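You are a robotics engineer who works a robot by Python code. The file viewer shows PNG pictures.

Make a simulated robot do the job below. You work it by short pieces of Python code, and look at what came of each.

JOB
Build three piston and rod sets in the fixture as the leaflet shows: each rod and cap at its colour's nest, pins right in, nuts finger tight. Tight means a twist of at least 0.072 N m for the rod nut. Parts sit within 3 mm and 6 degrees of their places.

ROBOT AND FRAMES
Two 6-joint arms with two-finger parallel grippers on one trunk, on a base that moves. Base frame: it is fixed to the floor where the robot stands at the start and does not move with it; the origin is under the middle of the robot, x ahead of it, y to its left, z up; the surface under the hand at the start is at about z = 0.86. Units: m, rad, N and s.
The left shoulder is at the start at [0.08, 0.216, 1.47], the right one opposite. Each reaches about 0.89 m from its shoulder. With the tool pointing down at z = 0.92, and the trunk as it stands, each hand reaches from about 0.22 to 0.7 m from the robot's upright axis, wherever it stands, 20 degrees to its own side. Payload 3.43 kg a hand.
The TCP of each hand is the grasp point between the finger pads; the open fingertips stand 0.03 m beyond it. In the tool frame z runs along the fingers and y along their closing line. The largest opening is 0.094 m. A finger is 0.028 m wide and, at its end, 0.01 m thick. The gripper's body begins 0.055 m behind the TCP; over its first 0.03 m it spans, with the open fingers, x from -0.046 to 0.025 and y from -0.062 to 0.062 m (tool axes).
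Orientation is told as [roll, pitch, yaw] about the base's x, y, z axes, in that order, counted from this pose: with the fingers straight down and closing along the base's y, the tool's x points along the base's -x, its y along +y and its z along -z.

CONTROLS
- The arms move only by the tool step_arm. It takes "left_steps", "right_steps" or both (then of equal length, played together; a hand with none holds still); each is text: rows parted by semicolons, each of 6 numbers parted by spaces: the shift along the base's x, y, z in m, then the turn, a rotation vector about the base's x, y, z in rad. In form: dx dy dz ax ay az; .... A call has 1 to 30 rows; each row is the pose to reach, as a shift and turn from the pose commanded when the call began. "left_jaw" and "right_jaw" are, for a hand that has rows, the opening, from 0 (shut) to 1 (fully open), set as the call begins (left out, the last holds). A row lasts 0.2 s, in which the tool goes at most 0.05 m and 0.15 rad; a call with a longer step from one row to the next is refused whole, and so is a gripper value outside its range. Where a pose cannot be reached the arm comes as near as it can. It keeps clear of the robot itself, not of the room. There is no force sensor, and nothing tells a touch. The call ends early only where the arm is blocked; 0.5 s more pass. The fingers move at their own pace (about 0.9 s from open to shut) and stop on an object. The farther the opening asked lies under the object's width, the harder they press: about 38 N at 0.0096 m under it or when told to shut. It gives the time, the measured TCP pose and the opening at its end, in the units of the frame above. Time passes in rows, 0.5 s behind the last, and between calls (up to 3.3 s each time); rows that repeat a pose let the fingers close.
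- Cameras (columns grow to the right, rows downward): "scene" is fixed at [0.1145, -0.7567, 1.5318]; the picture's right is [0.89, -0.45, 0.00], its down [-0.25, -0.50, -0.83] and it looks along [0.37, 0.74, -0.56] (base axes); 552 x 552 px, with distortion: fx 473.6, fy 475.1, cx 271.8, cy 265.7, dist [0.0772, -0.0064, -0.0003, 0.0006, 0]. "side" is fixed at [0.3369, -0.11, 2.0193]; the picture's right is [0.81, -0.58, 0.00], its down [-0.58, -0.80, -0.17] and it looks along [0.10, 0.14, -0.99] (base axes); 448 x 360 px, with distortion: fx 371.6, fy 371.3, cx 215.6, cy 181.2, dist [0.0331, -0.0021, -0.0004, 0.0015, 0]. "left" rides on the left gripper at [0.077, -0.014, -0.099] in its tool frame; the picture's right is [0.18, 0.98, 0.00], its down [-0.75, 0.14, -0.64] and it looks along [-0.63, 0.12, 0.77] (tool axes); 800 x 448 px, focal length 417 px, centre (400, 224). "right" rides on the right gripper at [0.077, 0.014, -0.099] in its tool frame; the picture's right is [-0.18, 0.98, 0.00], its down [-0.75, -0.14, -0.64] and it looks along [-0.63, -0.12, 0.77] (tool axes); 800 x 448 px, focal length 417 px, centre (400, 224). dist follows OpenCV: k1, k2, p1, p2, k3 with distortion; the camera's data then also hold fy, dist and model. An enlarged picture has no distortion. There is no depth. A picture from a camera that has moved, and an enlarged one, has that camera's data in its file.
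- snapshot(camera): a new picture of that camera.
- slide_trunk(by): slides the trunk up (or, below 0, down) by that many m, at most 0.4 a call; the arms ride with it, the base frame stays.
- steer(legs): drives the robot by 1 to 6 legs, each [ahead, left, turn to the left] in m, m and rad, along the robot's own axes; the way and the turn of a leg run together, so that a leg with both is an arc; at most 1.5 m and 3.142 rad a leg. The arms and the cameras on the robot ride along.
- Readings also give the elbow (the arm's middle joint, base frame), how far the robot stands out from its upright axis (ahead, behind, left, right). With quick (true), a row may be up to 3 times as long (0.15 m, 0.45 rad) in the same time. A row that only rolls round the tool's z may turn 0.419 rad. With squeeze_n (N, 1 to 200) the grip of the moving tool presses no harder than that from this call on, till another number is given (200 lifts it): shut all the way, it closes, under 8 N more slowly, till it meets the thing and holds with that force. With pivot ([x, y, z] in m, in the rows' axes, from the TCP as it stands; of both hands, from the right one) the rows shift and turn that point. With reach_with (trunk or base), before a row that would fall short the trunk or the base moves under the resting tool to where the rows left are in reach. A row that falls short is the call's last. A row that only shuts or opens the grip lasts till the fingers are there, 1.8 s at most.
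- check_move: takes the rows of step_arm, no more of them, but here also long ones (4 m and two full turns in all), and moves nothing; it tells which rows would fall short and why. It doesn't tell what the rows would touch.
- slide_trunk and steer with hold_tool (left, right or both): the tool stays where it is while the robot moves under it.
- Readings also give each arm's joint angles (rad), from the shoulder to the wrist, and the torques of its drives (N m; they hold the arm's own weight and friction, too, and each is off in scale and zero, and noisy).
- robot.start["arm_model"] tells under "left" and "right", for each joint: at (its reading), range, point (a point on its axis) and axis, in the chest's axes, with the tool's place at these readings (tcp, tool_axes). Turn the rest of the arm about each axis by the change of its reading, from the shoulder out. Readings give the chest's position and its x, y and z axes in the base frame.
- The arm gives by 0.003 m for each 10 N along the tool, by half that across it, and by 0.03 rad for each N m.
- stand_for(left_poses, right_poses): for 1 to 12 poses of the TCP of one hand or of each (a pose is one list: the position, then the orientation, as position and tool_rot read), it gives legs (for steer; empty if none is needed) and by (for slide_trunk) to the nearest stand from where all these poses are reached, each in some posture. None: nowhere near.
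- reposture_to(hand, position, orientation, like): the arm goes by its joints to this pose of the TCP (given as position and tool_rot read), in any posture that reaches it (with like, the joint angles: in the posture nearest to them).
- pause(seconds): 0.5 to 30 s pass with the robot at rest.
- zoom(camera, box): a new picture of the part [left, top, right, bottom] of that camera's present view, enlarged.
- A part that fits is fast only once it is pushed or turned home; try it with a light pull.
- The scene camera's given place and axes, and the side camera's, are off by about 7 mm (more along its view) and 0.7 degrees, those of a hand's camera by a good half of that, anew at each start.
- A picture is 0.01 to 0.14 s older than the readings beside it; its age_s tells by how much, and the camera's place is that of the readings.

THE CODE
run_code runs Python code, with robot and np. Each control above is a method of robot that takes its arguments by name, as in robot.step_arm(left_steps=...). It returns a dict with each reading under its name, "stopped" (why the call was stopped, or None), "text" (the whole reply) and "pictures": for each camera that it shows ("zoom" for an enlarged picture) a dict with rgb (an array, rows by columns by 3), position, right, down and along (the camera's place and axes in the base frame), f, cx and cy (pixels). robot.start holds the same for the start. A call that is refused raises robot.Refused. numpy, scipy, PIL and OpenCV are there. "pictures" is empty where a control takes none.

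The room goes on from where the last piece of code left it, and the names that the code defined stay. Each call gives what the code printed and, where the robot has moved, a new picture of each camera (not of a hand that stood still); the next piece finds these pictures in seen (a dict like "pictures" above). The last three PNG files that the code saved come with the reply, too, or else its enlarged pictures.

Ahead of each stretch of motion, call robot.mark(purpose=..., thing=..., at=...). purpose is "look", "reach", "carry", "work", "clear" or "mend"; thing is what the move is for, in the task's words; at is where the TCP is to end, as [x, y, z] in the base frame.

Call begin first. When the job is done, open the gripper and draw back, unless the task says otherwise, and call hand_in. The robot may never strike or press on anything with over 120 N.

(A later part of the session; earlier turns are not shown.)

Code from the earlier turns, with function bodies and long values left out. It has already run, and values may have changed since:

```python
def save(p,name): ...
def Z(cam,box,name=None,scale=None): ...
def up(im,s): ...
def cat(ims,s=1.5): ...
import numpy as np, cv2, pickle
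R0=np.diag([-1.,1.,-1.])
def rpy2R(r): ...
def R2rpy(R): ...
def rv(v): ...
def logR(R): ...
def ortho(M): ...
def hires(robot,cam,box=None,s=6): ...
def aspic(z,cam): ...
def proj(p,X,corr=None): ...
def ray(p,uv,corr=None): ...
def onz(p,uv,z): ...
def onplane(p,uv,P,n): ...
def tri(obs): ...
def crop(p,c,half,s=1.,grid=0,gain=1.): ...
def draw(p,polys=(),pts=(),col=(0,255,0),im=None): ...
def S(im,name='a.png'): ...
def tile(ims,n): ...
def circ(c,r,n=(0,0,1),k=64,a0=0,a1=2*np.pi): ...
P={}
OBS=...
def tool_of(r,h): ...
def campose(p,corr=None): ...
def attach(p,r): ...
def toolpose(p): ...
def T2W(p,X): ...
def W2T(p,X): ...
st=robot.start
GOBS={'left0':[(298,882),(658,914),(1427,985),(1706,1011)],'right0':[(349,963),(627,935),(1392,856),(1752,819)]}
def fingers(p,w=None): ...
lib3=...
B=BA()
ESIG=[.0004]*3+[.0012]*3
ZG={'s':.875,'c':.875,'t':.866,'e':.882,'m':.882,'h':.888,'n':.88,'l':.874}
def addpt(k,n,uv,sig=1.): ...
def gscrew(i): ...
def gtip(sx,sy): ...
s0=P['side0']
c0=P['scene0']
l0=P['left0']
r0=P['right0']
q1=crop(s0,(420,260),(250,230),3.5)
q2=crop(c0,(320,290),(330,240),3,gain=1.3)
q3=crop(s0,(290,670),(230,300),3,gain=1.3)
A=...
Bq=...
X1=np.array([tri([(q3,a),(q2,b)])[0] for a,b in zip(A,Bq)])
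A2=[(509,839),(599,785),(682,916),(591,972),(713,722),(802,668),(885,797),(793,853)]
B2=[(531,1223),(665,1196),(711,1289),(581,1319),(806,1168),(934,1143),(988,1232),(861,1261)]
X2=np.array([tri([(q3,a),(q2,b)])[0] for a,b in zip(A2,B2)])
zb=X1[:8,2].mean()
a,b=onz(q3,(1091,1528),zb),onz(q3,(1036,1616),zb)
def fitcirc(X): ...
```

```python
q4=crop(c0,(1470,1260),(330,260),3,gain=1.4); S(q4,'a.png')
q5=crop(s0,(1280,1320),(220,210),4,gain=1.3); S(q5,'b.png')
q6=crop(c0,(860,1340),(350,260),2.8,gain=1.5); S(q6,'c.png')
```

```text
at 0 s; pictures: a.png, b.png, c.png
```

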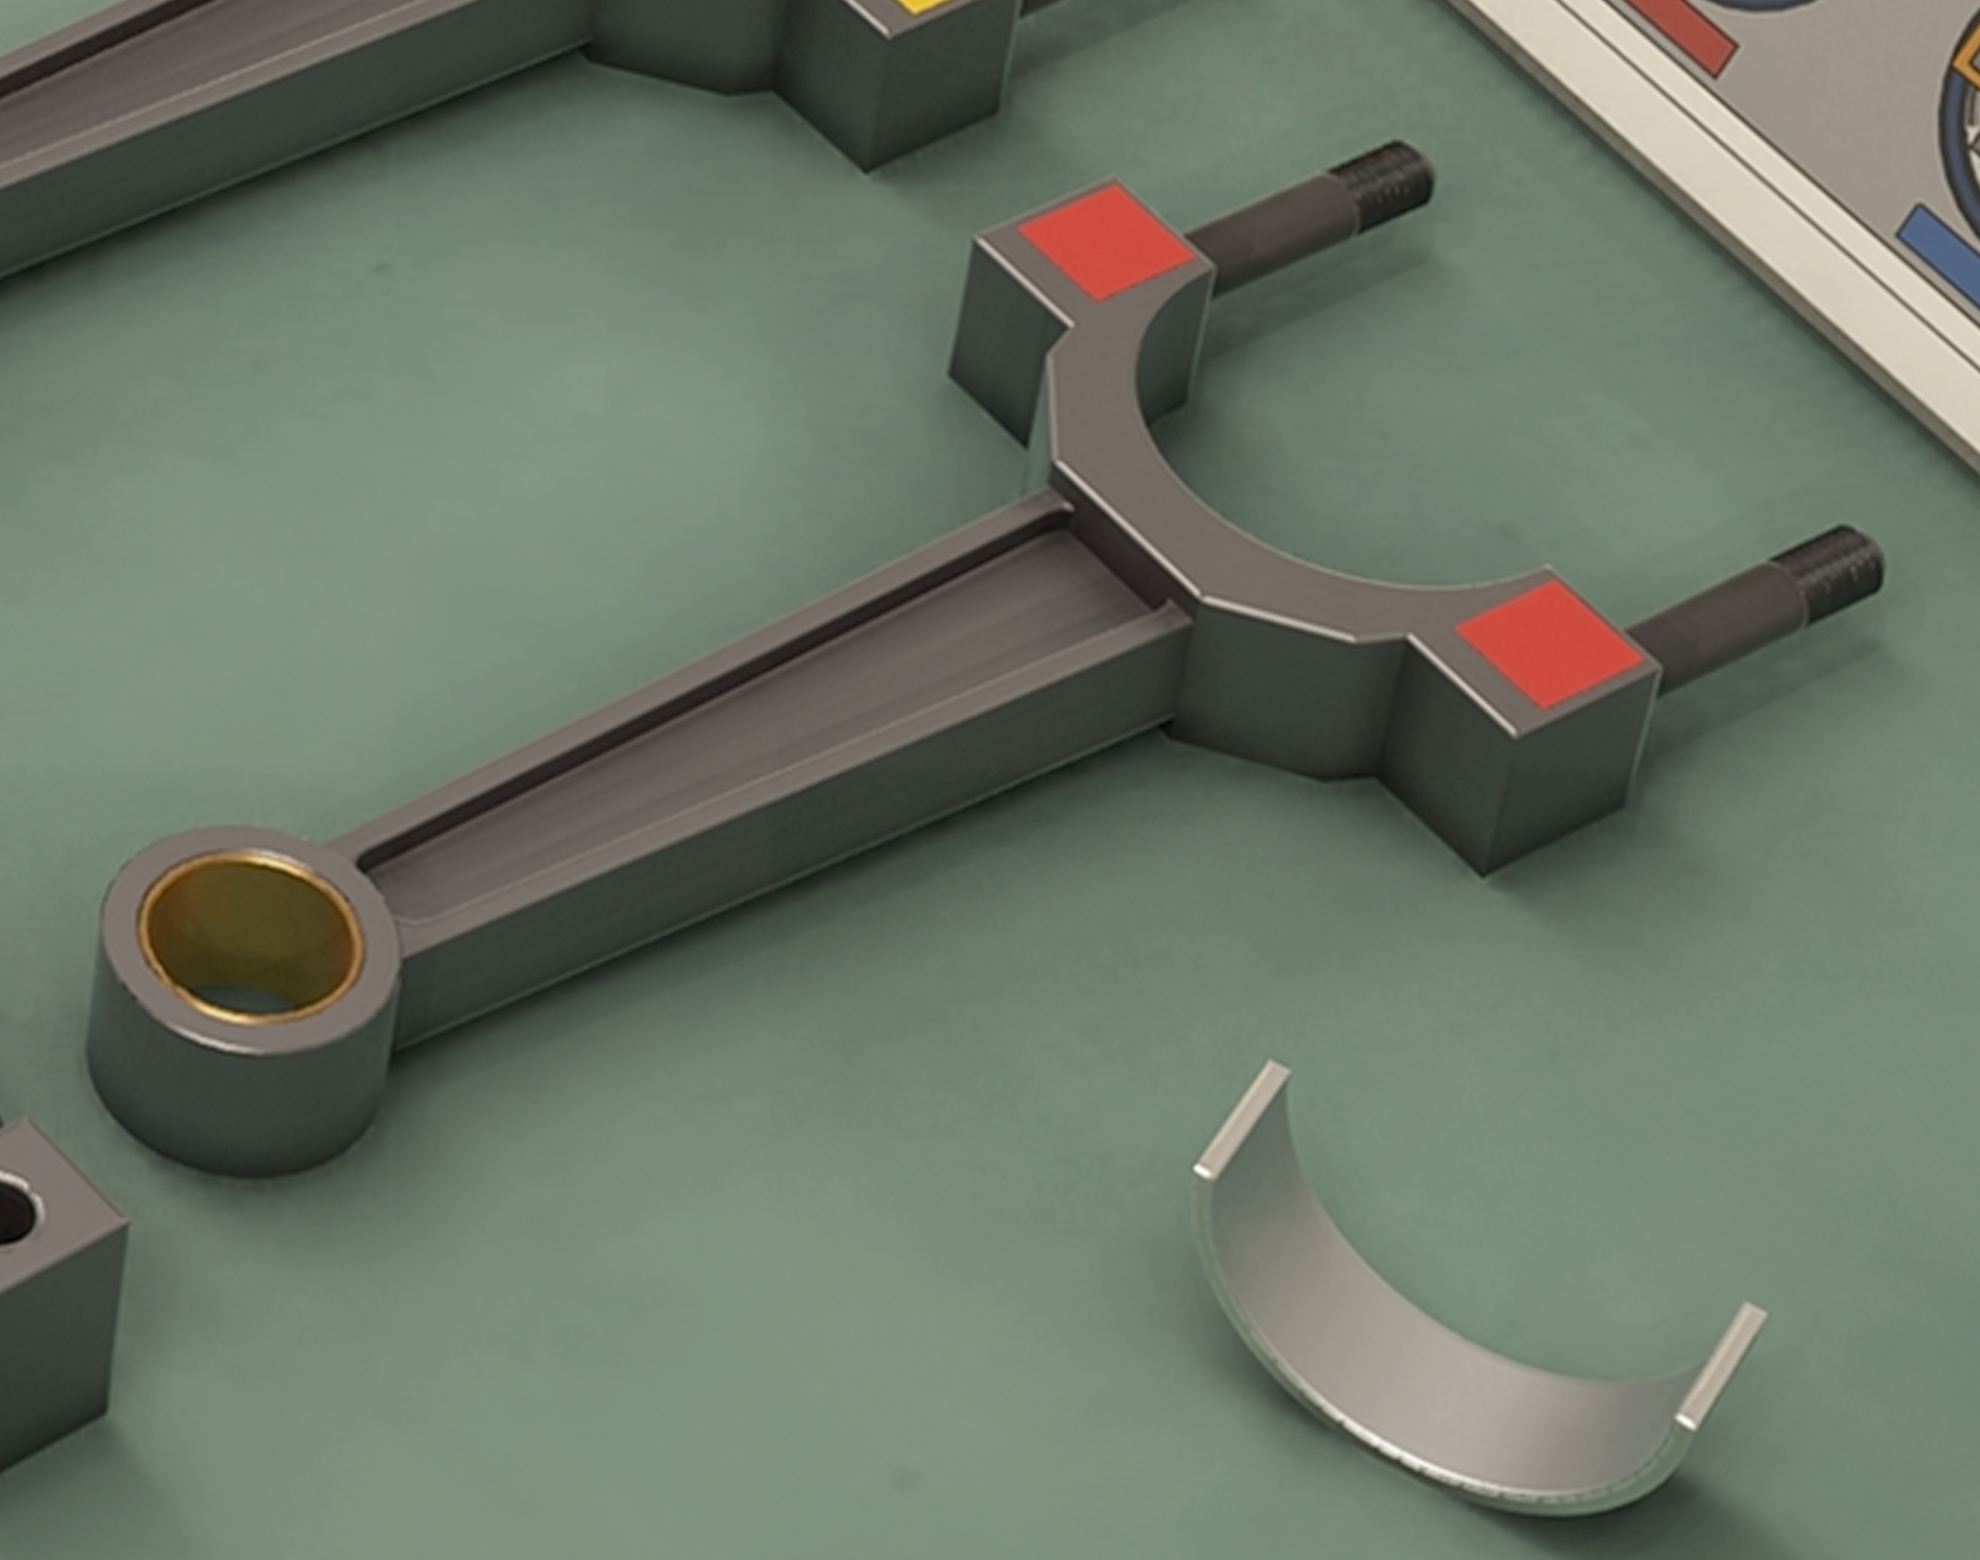

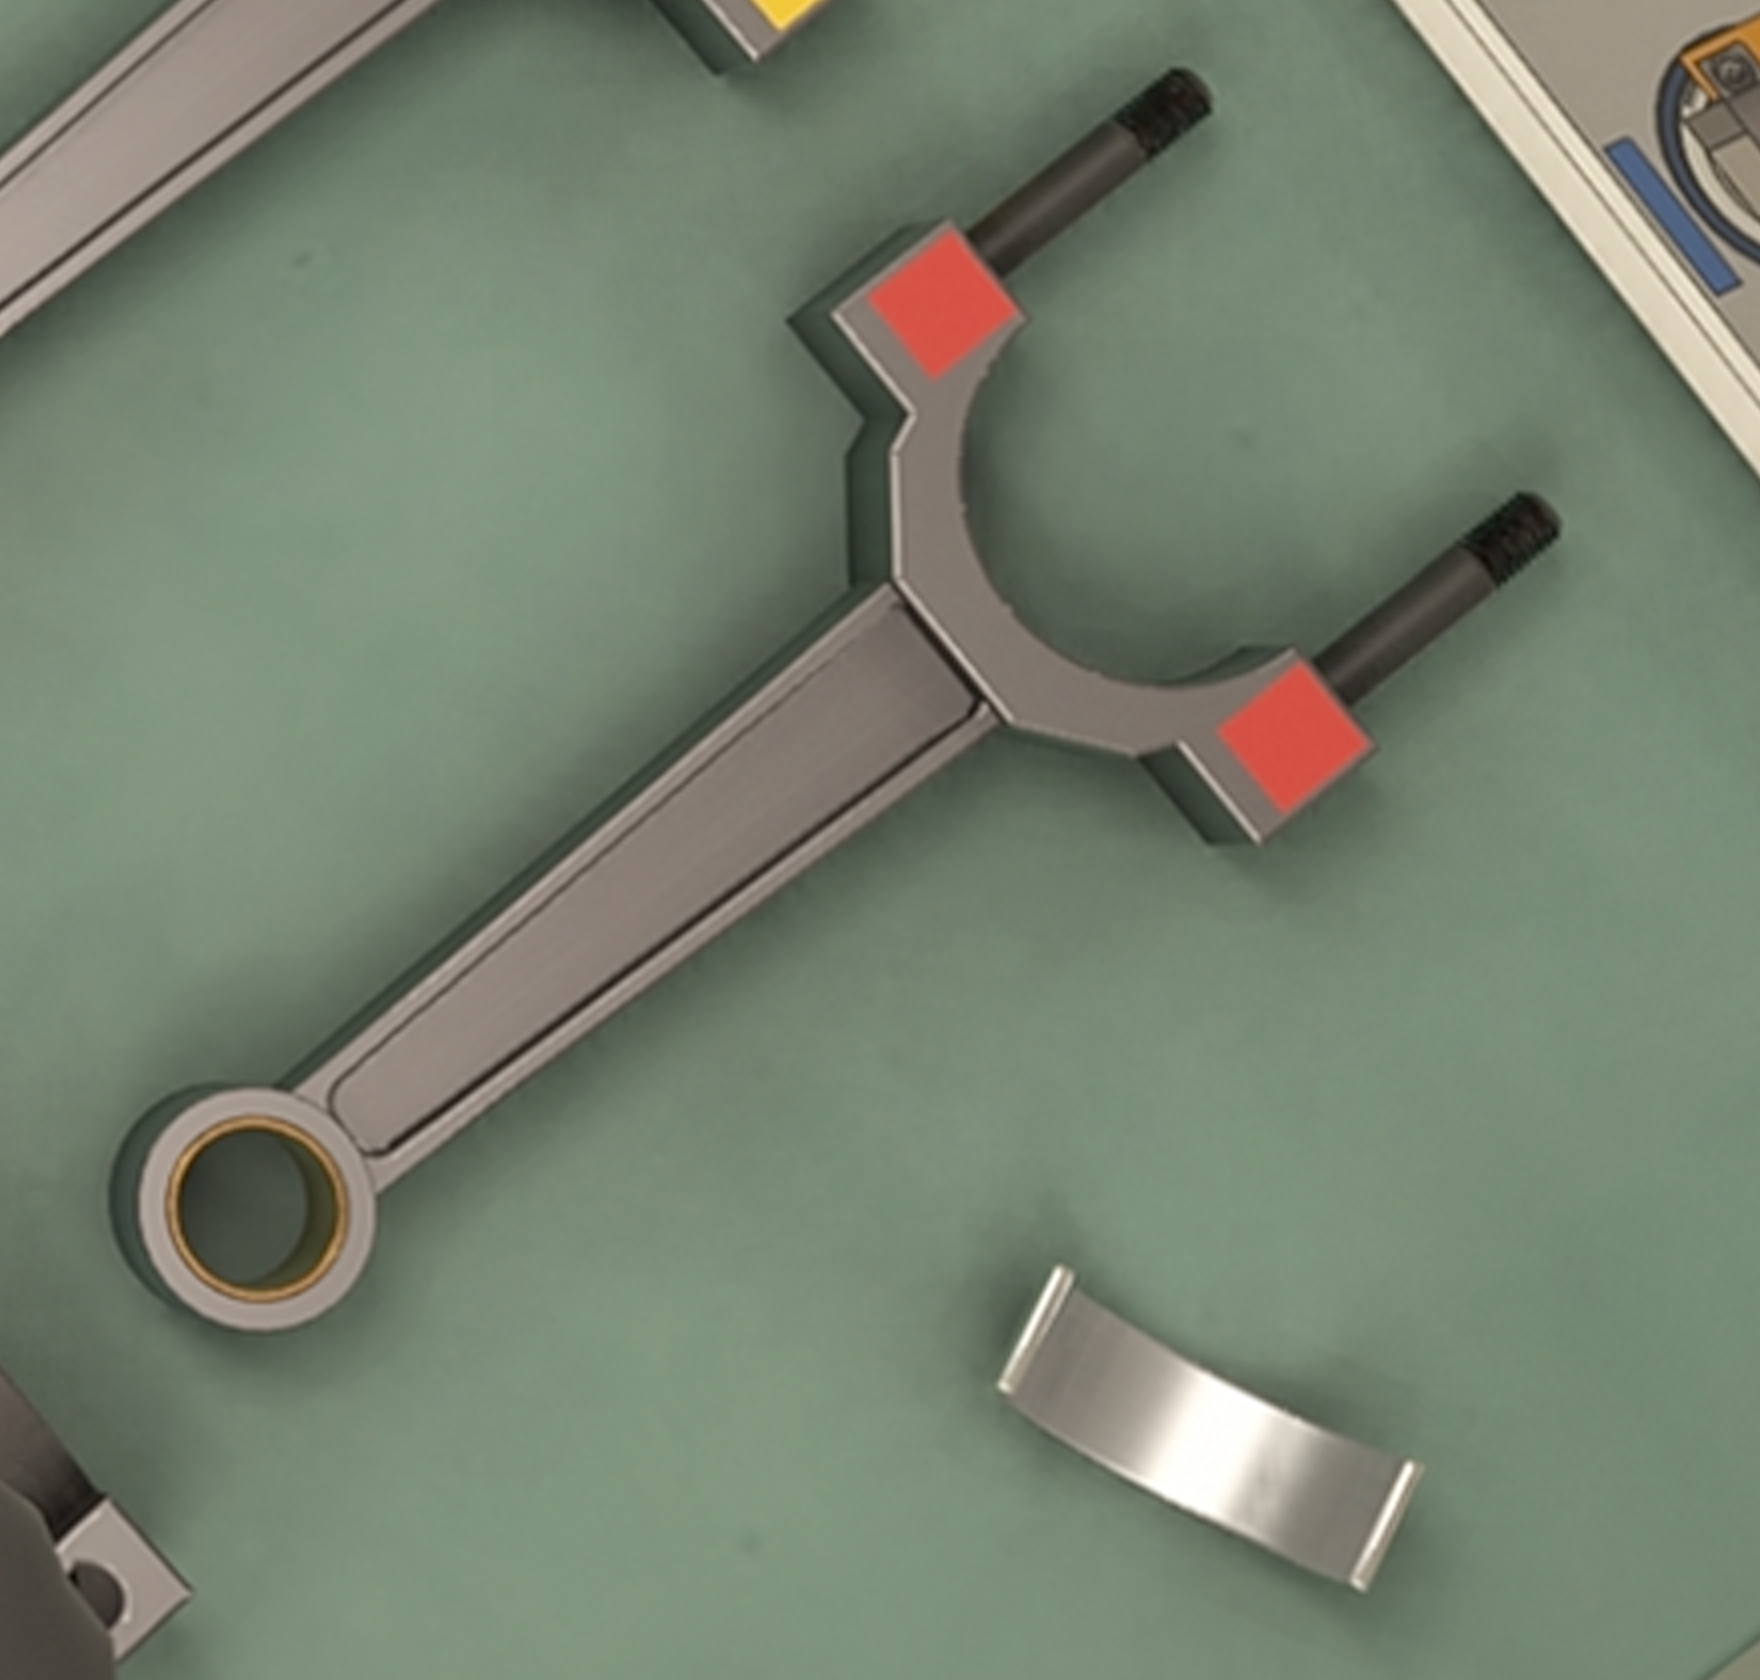

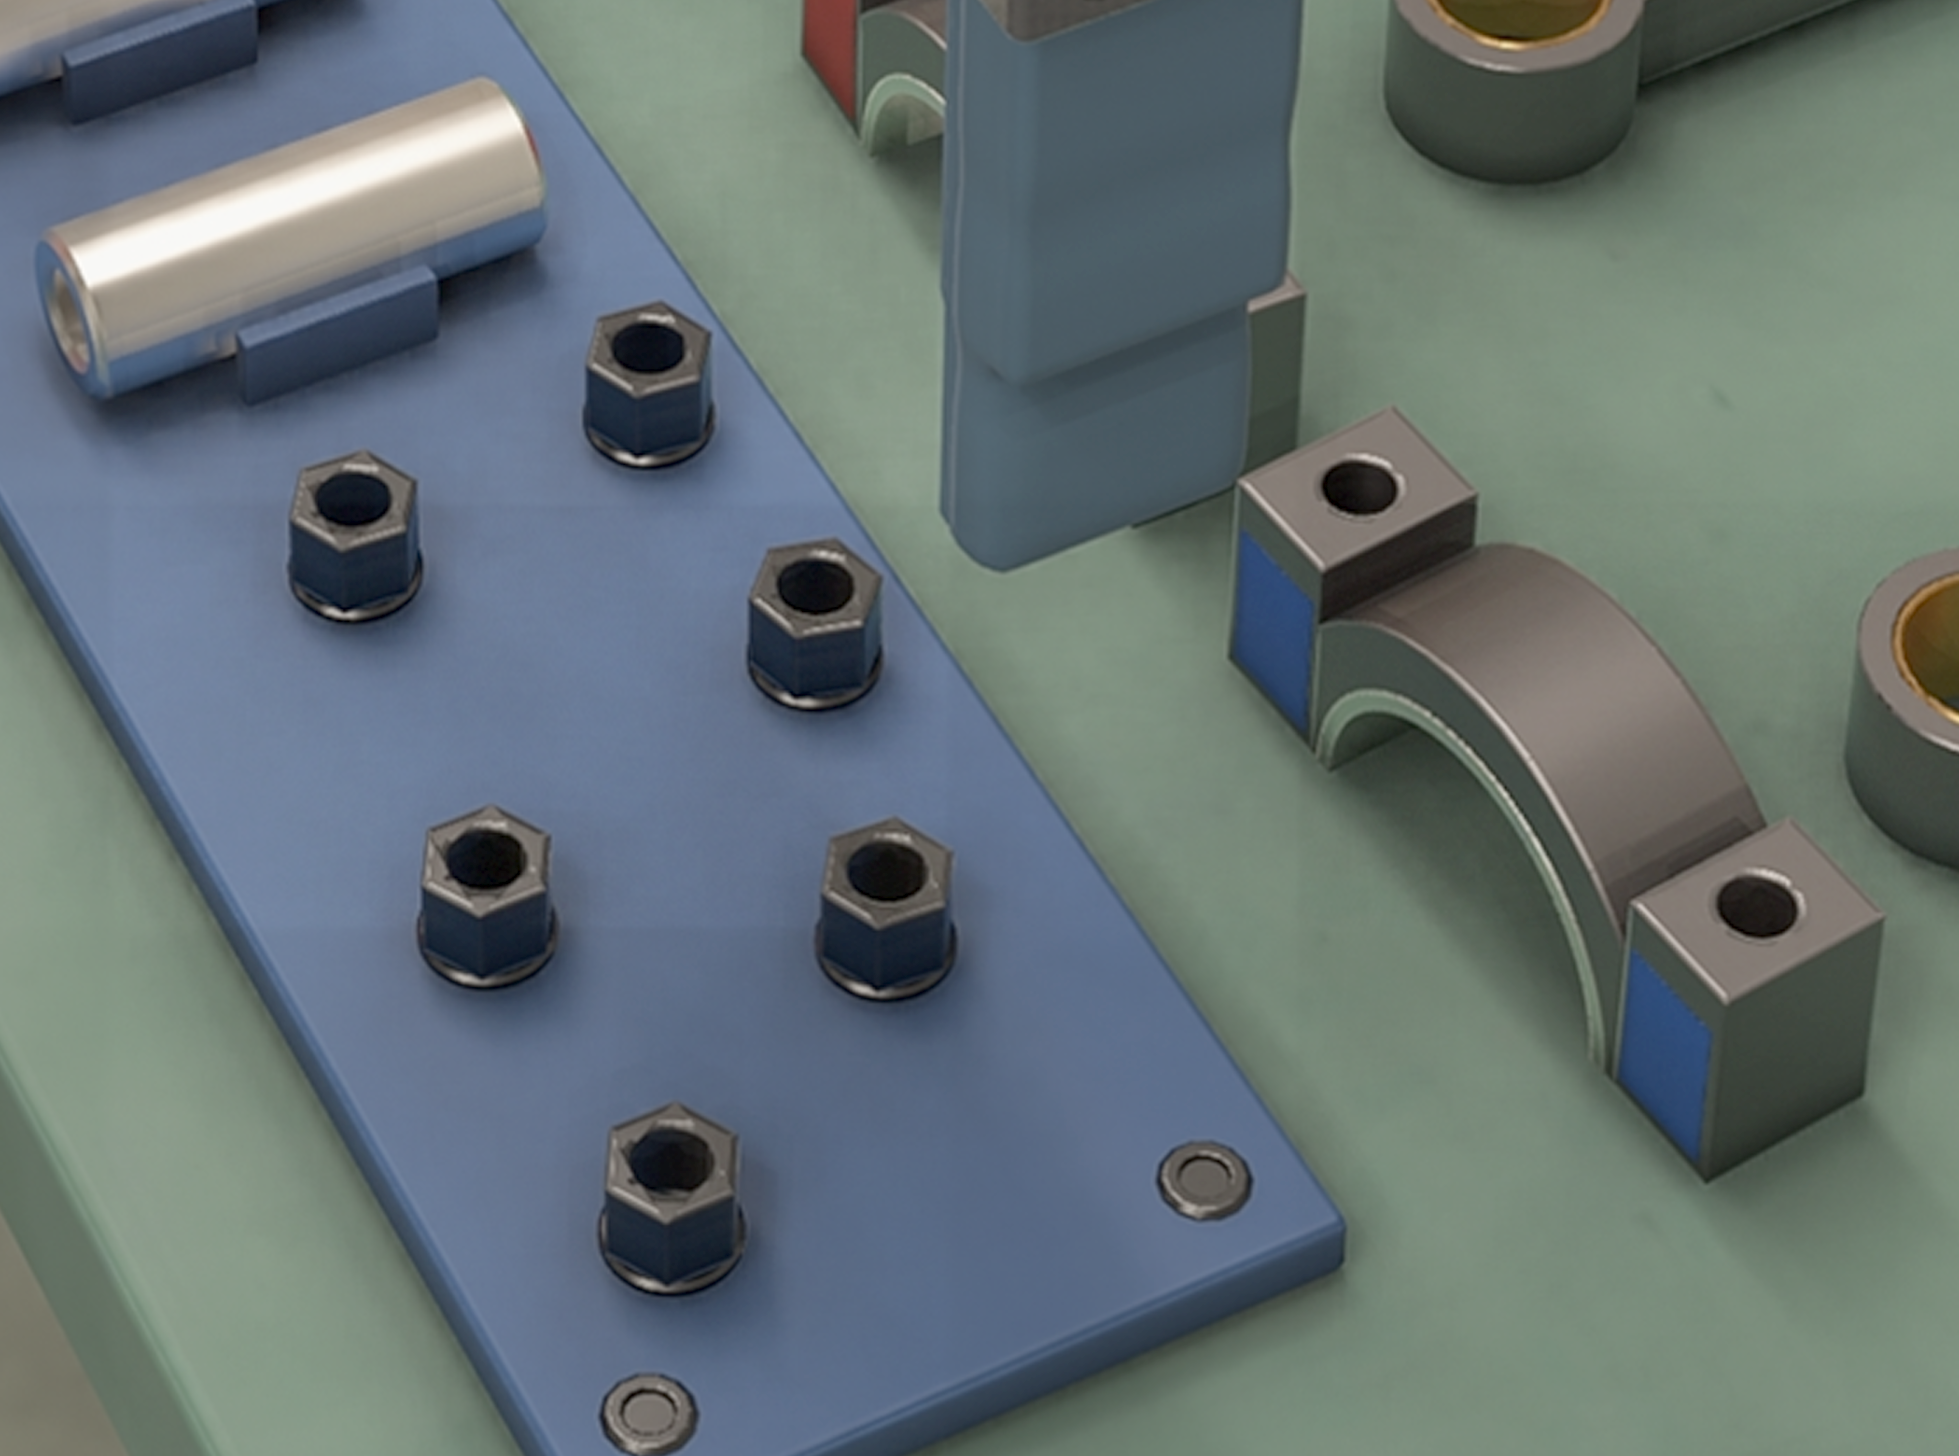

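```python
def vert(p,uv,X):
    "height at which pixel uv passes the upright through X"
    o,d=ray(p,uv); t=((X[:2]-o[:2])@d[:2])/(d[:2]@d[:2]); return (o+t*d)[2]
e=B.v['eR'];m=(B.v['mRL']+B.v['mRR'])/2; a=np.arctan2(*(m-e)[[1,0]]); Rr=rv([0,0,a]); print('rod yaw',np.degrees(a))
pairs={'bossL bot':((974,236),(831,315)),'bossL top':((1115,177),(950,220)),'bossL in':((1215,265),(1027,319)),'bossR in':((1548,565),(1294,648)),'bossR top':((1662,666),(1377,746)),'bossR bot':((1518,739),(1260,843)),
'shoulderL':((1075,325),(915,413)),'shoulderR':((1408,636),(1181,741)),'kneeL':((1049,355),(893,453)),'kneeR':((1357,641),(1136,755)),'neckL':((1055,460),(894,578)),'neckR':((1202,600),(1011,725)),'shR top':((1193,622),(1002,719)),'shR bot':((402,958),(376,1192)),'shL top':((1048,486),(888,584)),
'thrL':((1340,200),(1131,140)),'thrR':((1790,592),(1478,566)),'tipL':((1418,166),(1198,86)),'tipR':((1866,553),(1546,508))}
for n,(u,v) in pairs.items():
    X,r=tri([(q4,u),(q5,v)]); print(n,(X-[e[0],e[1],0])@Rr,r[0])
X=tri([(q4,(1518,739)),(q5,(1260,843))])[0]; print('table',vert(q4,(1483,877),X))
print('small end R',[np.linalg.norm(onz(q5,u,.879)[:2]-e[:2]) for u in[(139,1210),(377,1210),(258,1331),(178,1210),(338,1210)]])
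sh=[tri([(q4,u),(q5,v)])[0] for u,v in[((1193,1168),(999,1386)),((1272,1059),(1060,1265)),((1768,1312),(1424,1467)),((1693,1428),(1364,1591))]]
sh=np.array(sh);print(sh,[np.linalg.norm(sh[i]-sh[(i+1)%4]) for i in range(4)])
# cap
hl,hr=B.v['hBL'],B.v['hBR'];c=(hl+hr)/2;a=np.arctan2(*(hl-hr)[[1,0]])-np.pi/2;Rc=rv([0,0,a])
for u in[(1238,483),(1393,406),(1478,492),(1323,574),(1631,905),(1790,817),(1886,916),(1728,1004)]: print('cap',(onz(q6,u,c[2])-c)@Rc)
X=onz(q6,(1728,1004),c[2]);print('table',vert(q6,(1707,1184),X)); 
print('hole',np.linalg.norm(onz(q6,(1717,906),c[2])-onz(q6,(1798,906),c[2])),np.linalg.norm(onz(q6,(1711,906),c[2])-onz(q6,(1806,906),c[2])))
for u in[(1400,632),(1480,690),(1540,775),(1400,695),(1480,765),(1550,860),(1400,715),(1480,790)]:
    Y=(onplane(q6,u,c-Rc[:,0]*0.0098,Rc[:,0])-[c[0],c[1],.861])@Rc; print('arch',Y,np.linalg.norm(Y[1:]))
n6=B.v['n6']
for u in[(675,1101),(742,1130),(738,1190),(667,1220),(606,1188),(611,1130)]: Y=onz(q6,u,.88)-n6; print('nut',np.linalg.norm(Y),np.degrees(np.arctan2(Y[1],Y[0])))
print('nut hole',np.linalg.norm(onz(q6,(632,1160),.88)-onz(q6,(714,1160),.88)),'flange',np.linalg.norm(onz(q6,(598,1238),.868)-onz(q6,(747,1238),.868)),'foot z',vert(q6,(673,1240),n6))
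X=onz(q6,(1345,1226),.8675);print('tray',X,vert(q6,(1345,1266),X))
# pins
for u,v in[((586,1213),(419,1004)),((643,1294),(475,1096)),((700,1375),(533,1194))]: print('pin rear',tri([(s0,u),(c0,v)]))
q7=crop(s0,(680,1260),(140,150),5); S(q7,'a.png')
q8=crop(s0,(1080,1720),(110,100),6); S(q8,'b.png')
q9=crop(c0,(1110,1730),(190,150),4); S(q9,'c.png')
```

```text
rod yaw 2.0106636105870286
bossL bot [0.1273 0.0414 0.881 ] 0.07
bossL top [0.1471 0.0413 0.8808] 0.15
bossL in [0.1471 0.0256 0.8806] 0.49
bossR in [ 0.1467 -0.0259  0.8813] 0.29
bossR top [ 0.1474 -0.0417  0.8805] 0.43
bossR bot [ 0.1279 -0.0419  0.8799] 0.25
shoulderL [0.1278 0.0255 0.8809] 0.08
shoulderR [ 0.1279 -0.0261  0.8804] 0.0
kneeL [0.1223 0.0233 0.8808] 0.07
kneeR [ 0.1225 -0.0241  0.8805] 0.23
neckL [0.1126 0.0112 0.8804] 0.22
neckR [ 0.1125 -0.0118  0.8803] 0.26
shR top [ 0.1129 -0.0111  0.8763] 0.08
shR bot [ 0.0129 -0.0081  0.8761] 0.06
shL top [0.1121 0.0107 0.8773] 0.01
thrL [0.1748 0.0338 0.871 ] 0.18
thrR [ 0.175  -0.0343  0.8709] 0.45
tipL [0.1862 0.0338 0.871 ] 0.25
tipR [ 0.1866 -0.034   0.8707] 0.27
table 0.8597040909667562
small end R [np.float64(0.015037169503390962), np.float64(0.014642235329148334), np.float64(0.015407952809347949), np.float64(0.010185977839177759), np.float64(0.009791493810835699)]
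[[ 0.5696 -0.3583  0.8847]
 [ 0.5849 -0.3512  0.885 ]
 [ 0.6065 -0.3964  0.8848]
 [ 0.591  -0.4036  0.8848]] [np.float64(0.016861991176533385), np.float64(0.05007374015240355), np.float64(0.017093900099363634), np.float64(0.05012917053367699)]
cap [-0.0106  0.0413  0.    ]
cap [0.0102 0.0412 0.    ]
cap [0.0103 0.0262 0.    ]
cap [-0.0107  0.0259  0.    ]
cap [-0.011 -0.027  0.   ]
cap [ 0.0099 -0.0269  0.    ]
cap [ 0.0099 -0.0422  0.    ]
cap [-0.0107 -0.0422  0.    ]
table 0.8603387392120184
hole 0.008247465770466533 0.009672951475485823
arch [-0.0098  0.0136  0.0291] 0.03212209370133869
arch [-0.0098  0.0002  0.0328] 0.032830113003570915
arch [-0.0098 -0.0102  0.0298] 0.03151631424691757
arch [-0.0098  0.0129  0.0201] 0.023869835620312294
arch [-0.0098 -0.0008  0.0223] 0.022292065008815594
arch [-0.0098 -0.0129  0.0194] 0.023307334519812328
arch [-0.0098  0.0127  0.0172] 0.021363796534647775
arch [-0.0098 -0.0011  0.0187] 0.01876327013489599
nut 0.0068024850123568 60.831953222733134
nut 0.007711333177381899 -2.1231108390854265
nut 0.007759790482509989 -58.778531143185695
nut 0.0077520784236026034 -120.23506309869148
nut 0.0076105674447355855 -176.16999685072312
nut 0.0069114251984714326 125.53331886312954
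nut hole 0.008186489048988839 flange 0.015002210061333683 foot z 0.867033706333194
tray [ 0.4135 -0.3148  0.8675] 0.8612753781117068
pin rear (array([ 0.3452, -0.0526,  0.8783]), [np.float64(1.75), np.float64(1.75)])
pin rear (array([ 0.3454, -0.1023,  0.8781]), [np.float64(1.63), np.float64(1.63)])
pin rear (array([ 0.3453, -0.1513,  0.8781]), [np.float64(1.8), np.float64(1.8)])
at 0 s; pictures: a.png, b.png, c.png
```

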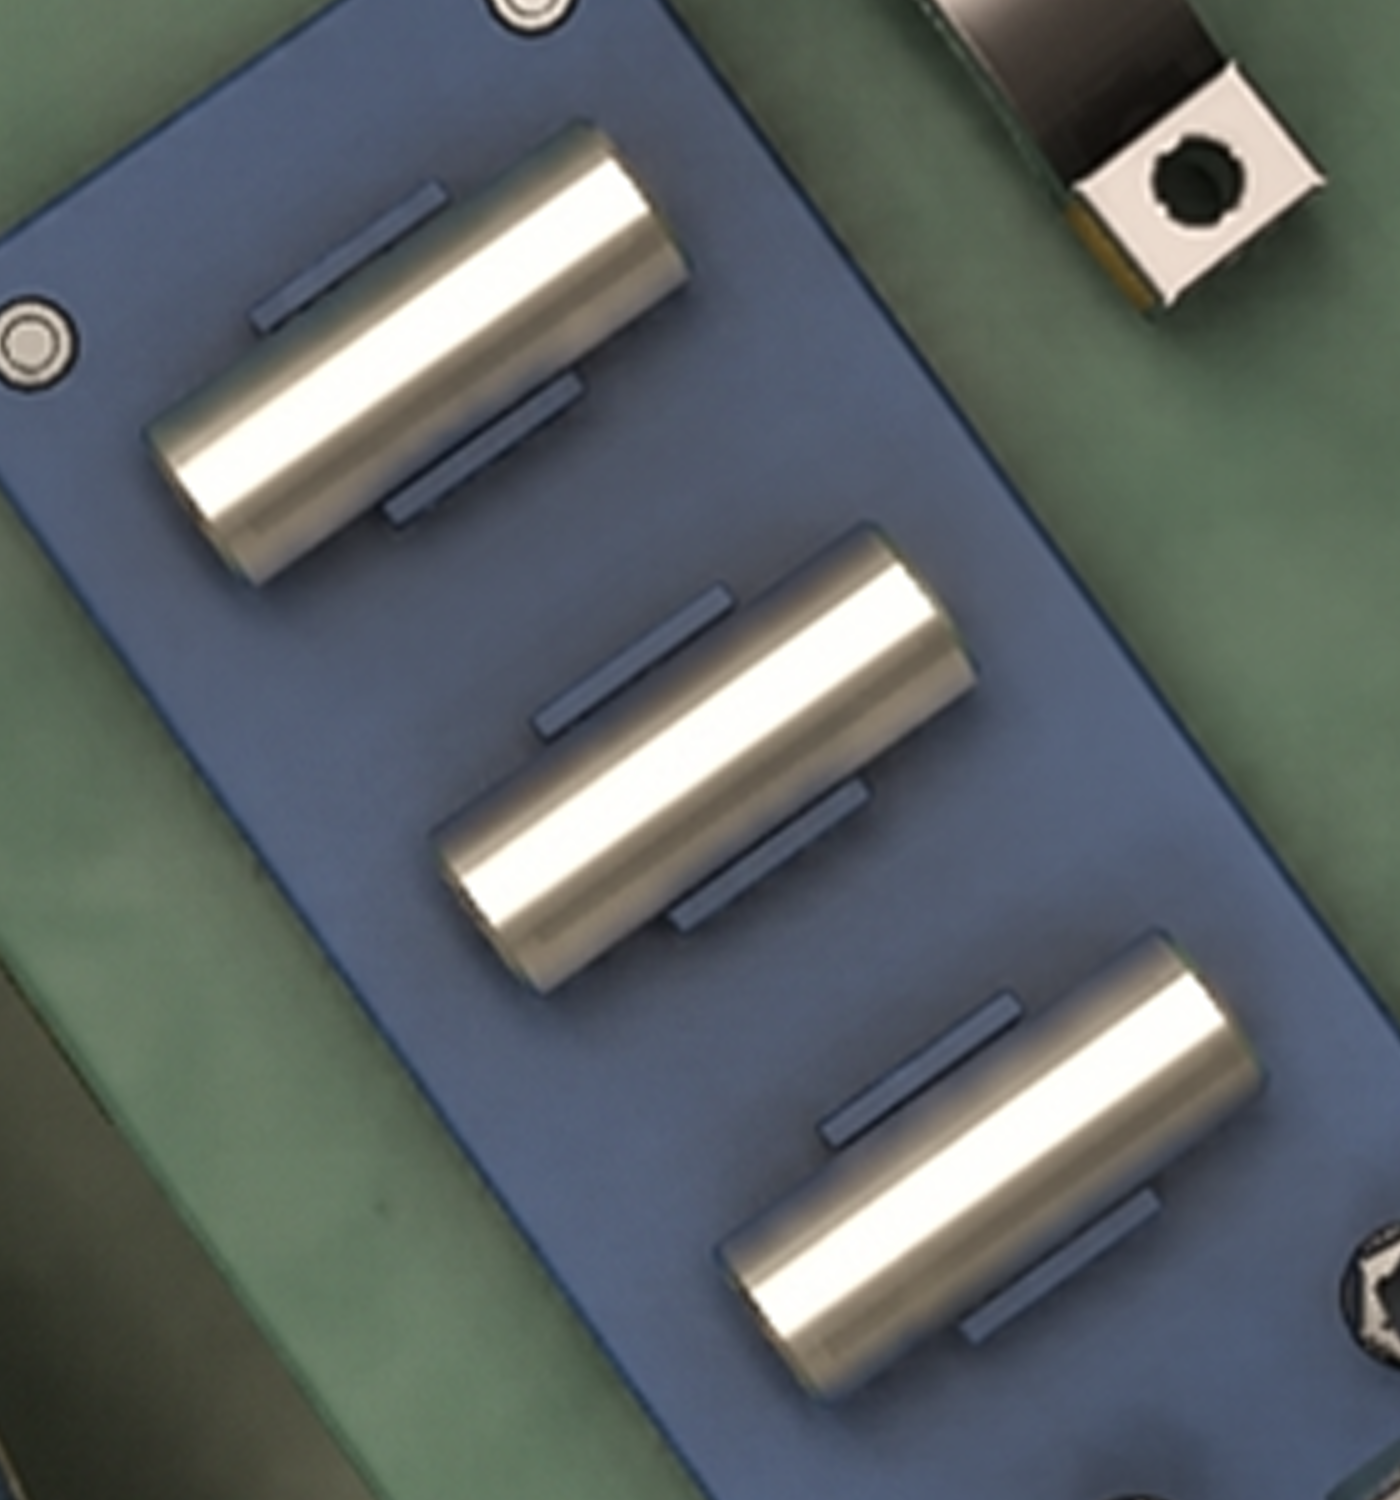

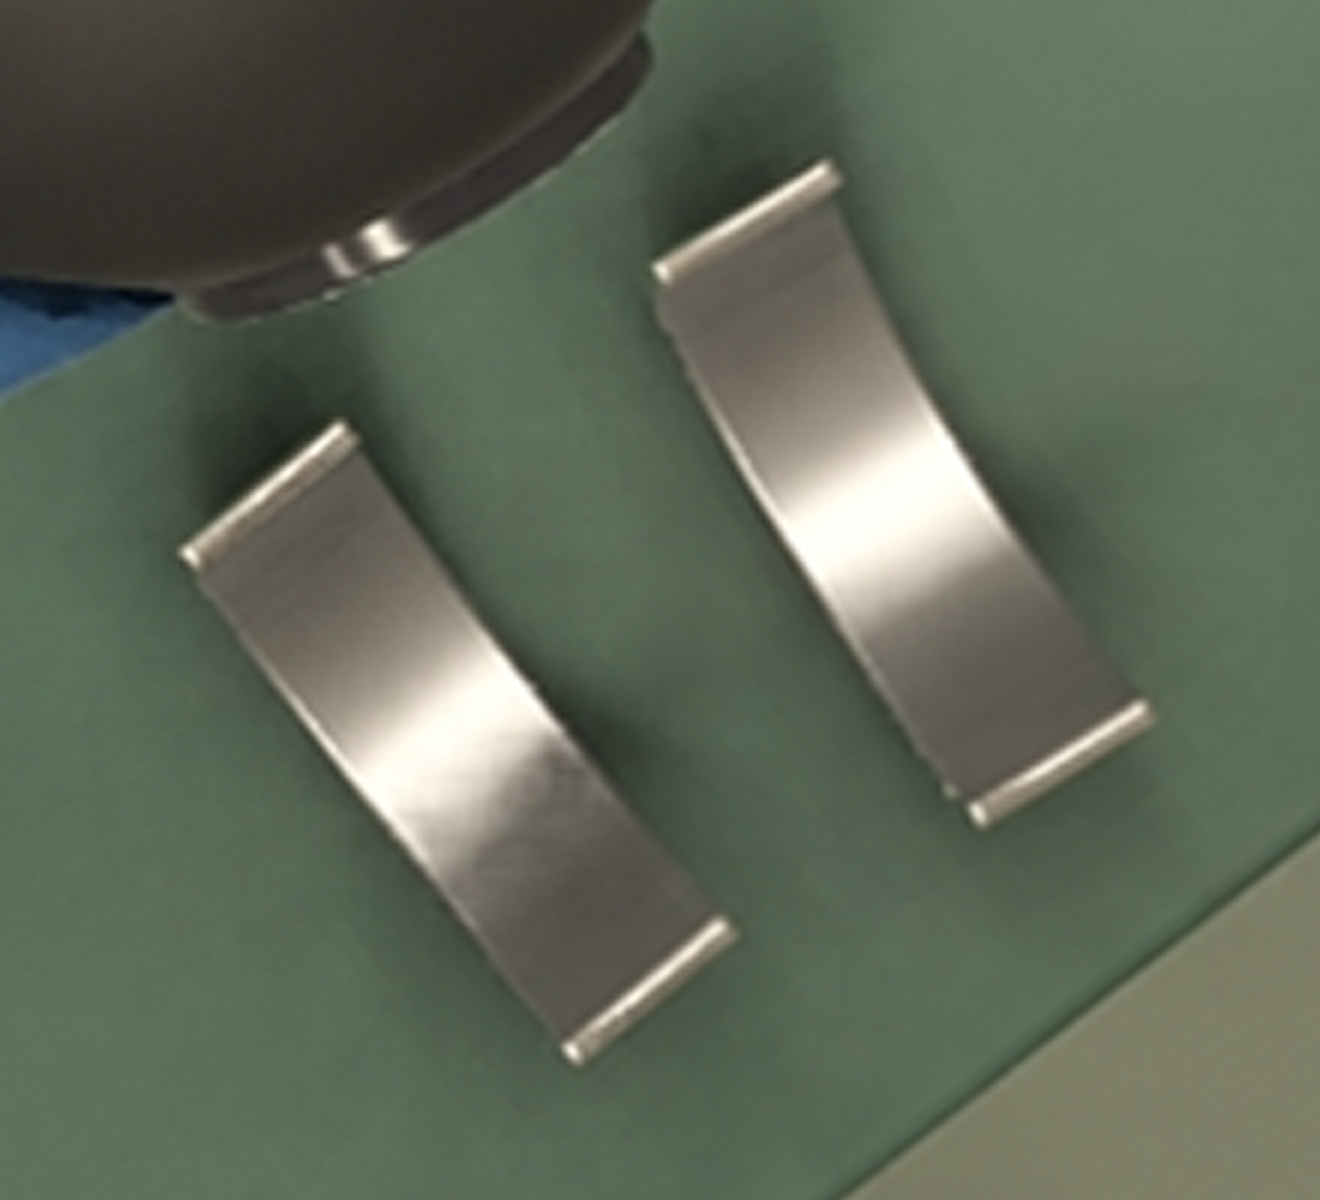

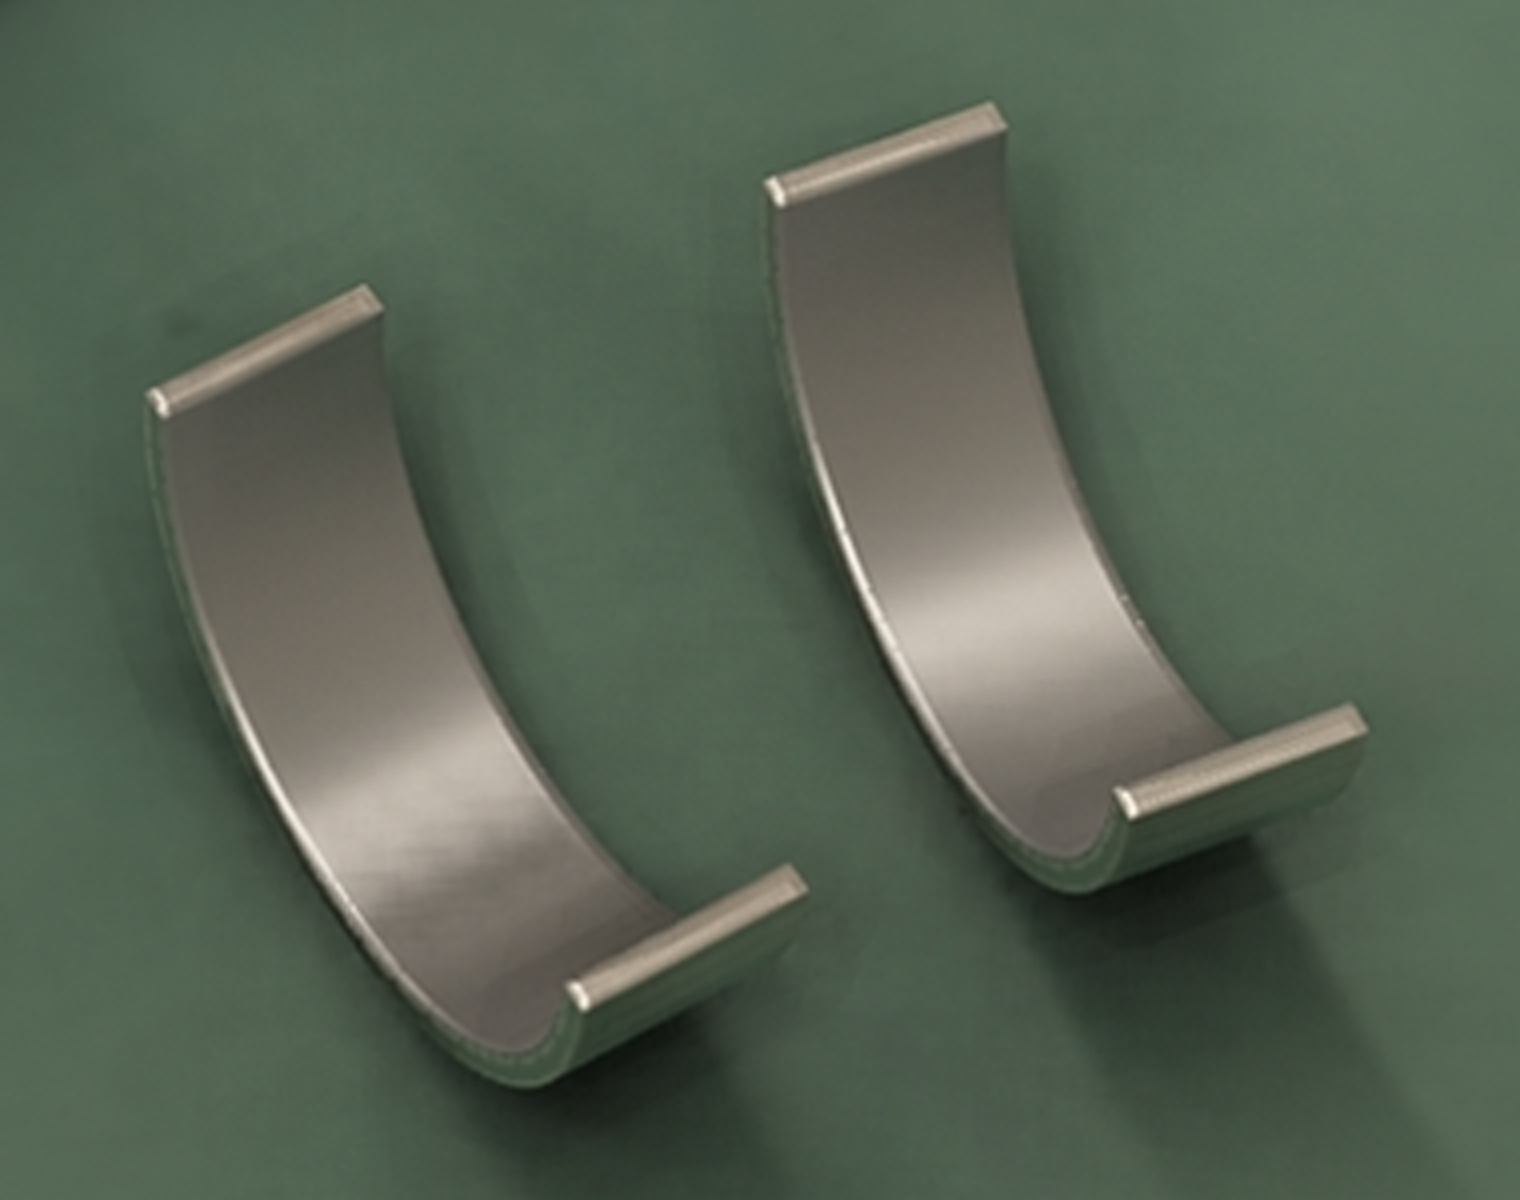

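```python
X,r=tri([(q2,(1600,410)),(s0,(601,823))]); print('cam cube',W2T(l0,X),r)
# right finger (-y) outer face seen by scene
for u in[(868,1284),(956,1253),(872,1216),(968,1186),(848,1265),(875,1096),(983,1060),(983,1020),(822,1035),(984,974),(822,955),(982,905)]:
    print(u,'x=+.014',W2T(r0,onplane(c0,u,T2W(r0,[0.014,0,0]),[1,0,0])),'x=-.014',W2T(r0,onplane(c0,u,T2W(r0,[-0.014,0,0]),[1,0,0])))
for u in[(1389,241),(1420,234),(1455,230),(1490,255),(1568,330),(1608,331),(1690,425),(1875,610),(1440,350),(1640,692)]:
    print(u,W2T(r0,onplane(r0,u,T2W(r0,[0.014,0,0]),[1,0,0])))
print('base front',onz(s0,(372,1165),.25),onz(s0,(372,1165),.1),onz(s0,(560,1450),.2))
kin=r'''
AM=robot.start['arm_model']
def fk(h,q,chest=(0,0,1.469),yaw=0.):
    m=AM[h]; R=np.eye(3); t=np.zeros(3); pts=[]
    for i in range(7):
        p=np.array(m['point'][i]); pts.append(R@p+t)
        if i==2: continue
        Q=rv(np.array(m['axis'][i])/np.linalg.norm(m['axis'][i])*(q[i]-m['at'][i]))
        t=t+R@(p-Q@p); R=R@Q
    C=rv([0,0,yaw]); ch=np.array(chest)
    return C@(R@np.array(m['tcp'])+t)+ch, C@R@ortho(np.array(m['tool_axes']).T), np.array(pts)@C.T+ch
FREE=[0,1,3,4,5,6]
def ik(h,pos,R,q0,chest=(0,0,1.469),yaw=0.):
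    q=np.array(q0,float)
    for it in range(60):
        p,Q,pts=fk(h,q,chest,yaw); e=np.r_[pos-p,0.3*logR(R@Q.T)]
        if np.linalg.norm(e)<1e-5: break
        J=[]
        for i in FREE:
            qq=q.copy();qq[i]+=1e-5;p2,Q2,_=fk(h,qq,chest,yaw);J.append(np.r_[p2-p,0.3*logR(Q2@Q.T)]/1e-5)
        J=np.array(J).T; dq=np.linalg.solve(J.T@J+1e-5*np.eye(6),J.T@e); dq*=min(1,0.3/np.abs(dq).max()); q[FREE]+=dq
    rg=np.array(AM[h]['range']); marg=np.minimum(q-rg[:,0],rg[:,1]-q)[FREE]
    return q,np.linalg.norm(e),marg.min(),pts
def ori(tilt=0.,yaw=0.,roll=0.):
    "degrees: lean of the fingers forward from straight down, turn about z, roll about the tool's own z"
    return rv([0,0,np.radians(yaw)])@rv([0,-np.radians(tilt),0])@R0@rv([0,0,np.radians(roll)])
'''
open('kin.py','w').write(kin); exec(kin)
qL=np.array(st['left_joint angles']);qR=np.array(st['right_joint angles'])
print(ori(40)[:,2],fk('left',qL)[0])
for pos,t,y in[((.378,.39,.905),40,-11),((.383,.272,.905),40,-3.6),((.372,.143,.905),40,24),((.52,.39,.92),40,0),((.52,.254,.92),40,0),((.52,.119,.92),40,0),((.33,.39,.98),40,-11)]:
    q,e,m,pts=ik('left',np.array(pos),ori(t,y),qL); print(pos,q.round(2),round(e,4),round(m,2),pts[3])
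```

```text
cam cube [ 0.0836 -0.0157 -0.1115] [np.float64(0.04), np.float64(0.04)]
(868, 1284) x=+.014 [ 0.0141 -0.0608  0.024 ] x=-.014 [-0.014  -0.0122  0.0852]
(956, 1253) x=+.014 [ 0.0142 -0.1021 -0.0268] x=-.014 [-0.0139 -0.058   0.0288]
(872, 1216) x=+.014 [ 0.0141 -0.0618 -0.0017] x=-.014 [-0.014  -0.0133  0.0567]
(968, 1186) x=+.014 [ 0.0142 -0.1056 -0.0523] x=-.014 [-0.0139 -0.0619  0.0005]
(848, 1265) x=+.014 [ 0.0141 -0.0501  0.0273] x=-.014 [-0.014  -0.0003  0.089 ]
(875, 1096) x=+.014 [ 0.0141 -0.0614 -0.0428] x=-.014 [-0.014  -0.0128  0.0111]
(983, 1060) x=+.014 [ 0.0142 -0.1087 -0.0943] x=-.014 [-0.0139 -0.0654 -0.0462]
(983, 1020) x=+.014 [ 0.0142 -0.1078 -0.1054] x=-.014 [-0.0139 -0.0643 -0.0585]
(822, 1035) x=+.014 [ 0.0141 -0.0337 -0.04  ] x=-.014 [-0.014   0.0179  0.0141]
(984, 974) x=+.014 [ 0.0142 -0.1071 -0.1182] x=-.014 [-0.0139 -0.0635 -0.0727]
(822, 955) x=+.014 [ 0.0141 -0.033  -0.066 ] x=-.014 [-0.014   0.0187 -0.0147]
(982, 905) x=+.014 [ 0.0142 -0.1047 -0.1359] x=-.014 [-0.0139 -0.0609 -0.0924]
(1389, 241) [0.0139 0.0476 0.0288]
(1420, 234) [0.0139 0.0515 0.0293]
(1455, 230) [0.0139 0.0555 0.0287]
(1490, 255) [0.0139 0.0569 0.0207]
(1568, 330) [0.0139 0.0581 0.0017]
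(1608, 331) [0.0139 0.0614 0.0003]
(1690, 425) [ 0.0139  0.061  -0.0172]
(1875, 610) [ 0.0139  0.0617 -0.0417]
(1440, 350) [0.0139 0.0453 0.0017]
(1640, 692) [ 0.0139  0.0438 -0.0465]
base front [0.2359 0.1053 0.25  ] [0.2272 0.1233 0.1   ] [ 0.2277 -0.1616  0.2   ]
[ 0.6428  0.     -0.766 ] [0.5257 0.0787 1.    ]
(0.378, 0.39, 0.905) [ 0.87 -0.25  0.    1.79  0.64 -1.23 -1.19] 0.0 0.77 [0.0443 0.1738 1.1091]
(0.383, 0.272, 0.905) [ 0.36 -0.46  0.    1.94  0.36 -0.86 -0.57] 0.0 0.62 [-0.0412  0.1702  1.1286]
(0.372, 0.143, 0.905) [-0.63 -0.38  0.    1.89 -0.64 -1.2   1.2 ] 0.0 0.68 [-0.0018  0.2757  1.1192]
(0.52, 0.39, 0.92) [ 0.51 -0.    0.    1.6   0.39 -1.   -0.63] 0.0 0.97 [0.1111 0.2334 1.1067]
(0.52, 0.254, 0.92) [ 0.12 -0.12  0.    1.72  0.1  -0.91 -0.16] 0.0 0.84 [0.0722 0.2148 1.105 ]
(0.52, 0.119, 0.92) [-0.3  -0.09  0.    1.69 -0.24 -0.94  0.38] 0.0 0.88 [0.0843 0.2143 1.1049]
(0.33, 0.39, 0.98) [ 1.03 -0.34  0.    2.09  0.65 -1.49 -1.18] 0.0 0.47 [0.0354 0.1424 1.1151]
at 0 s; pictures: none, as the robot has not moved
```

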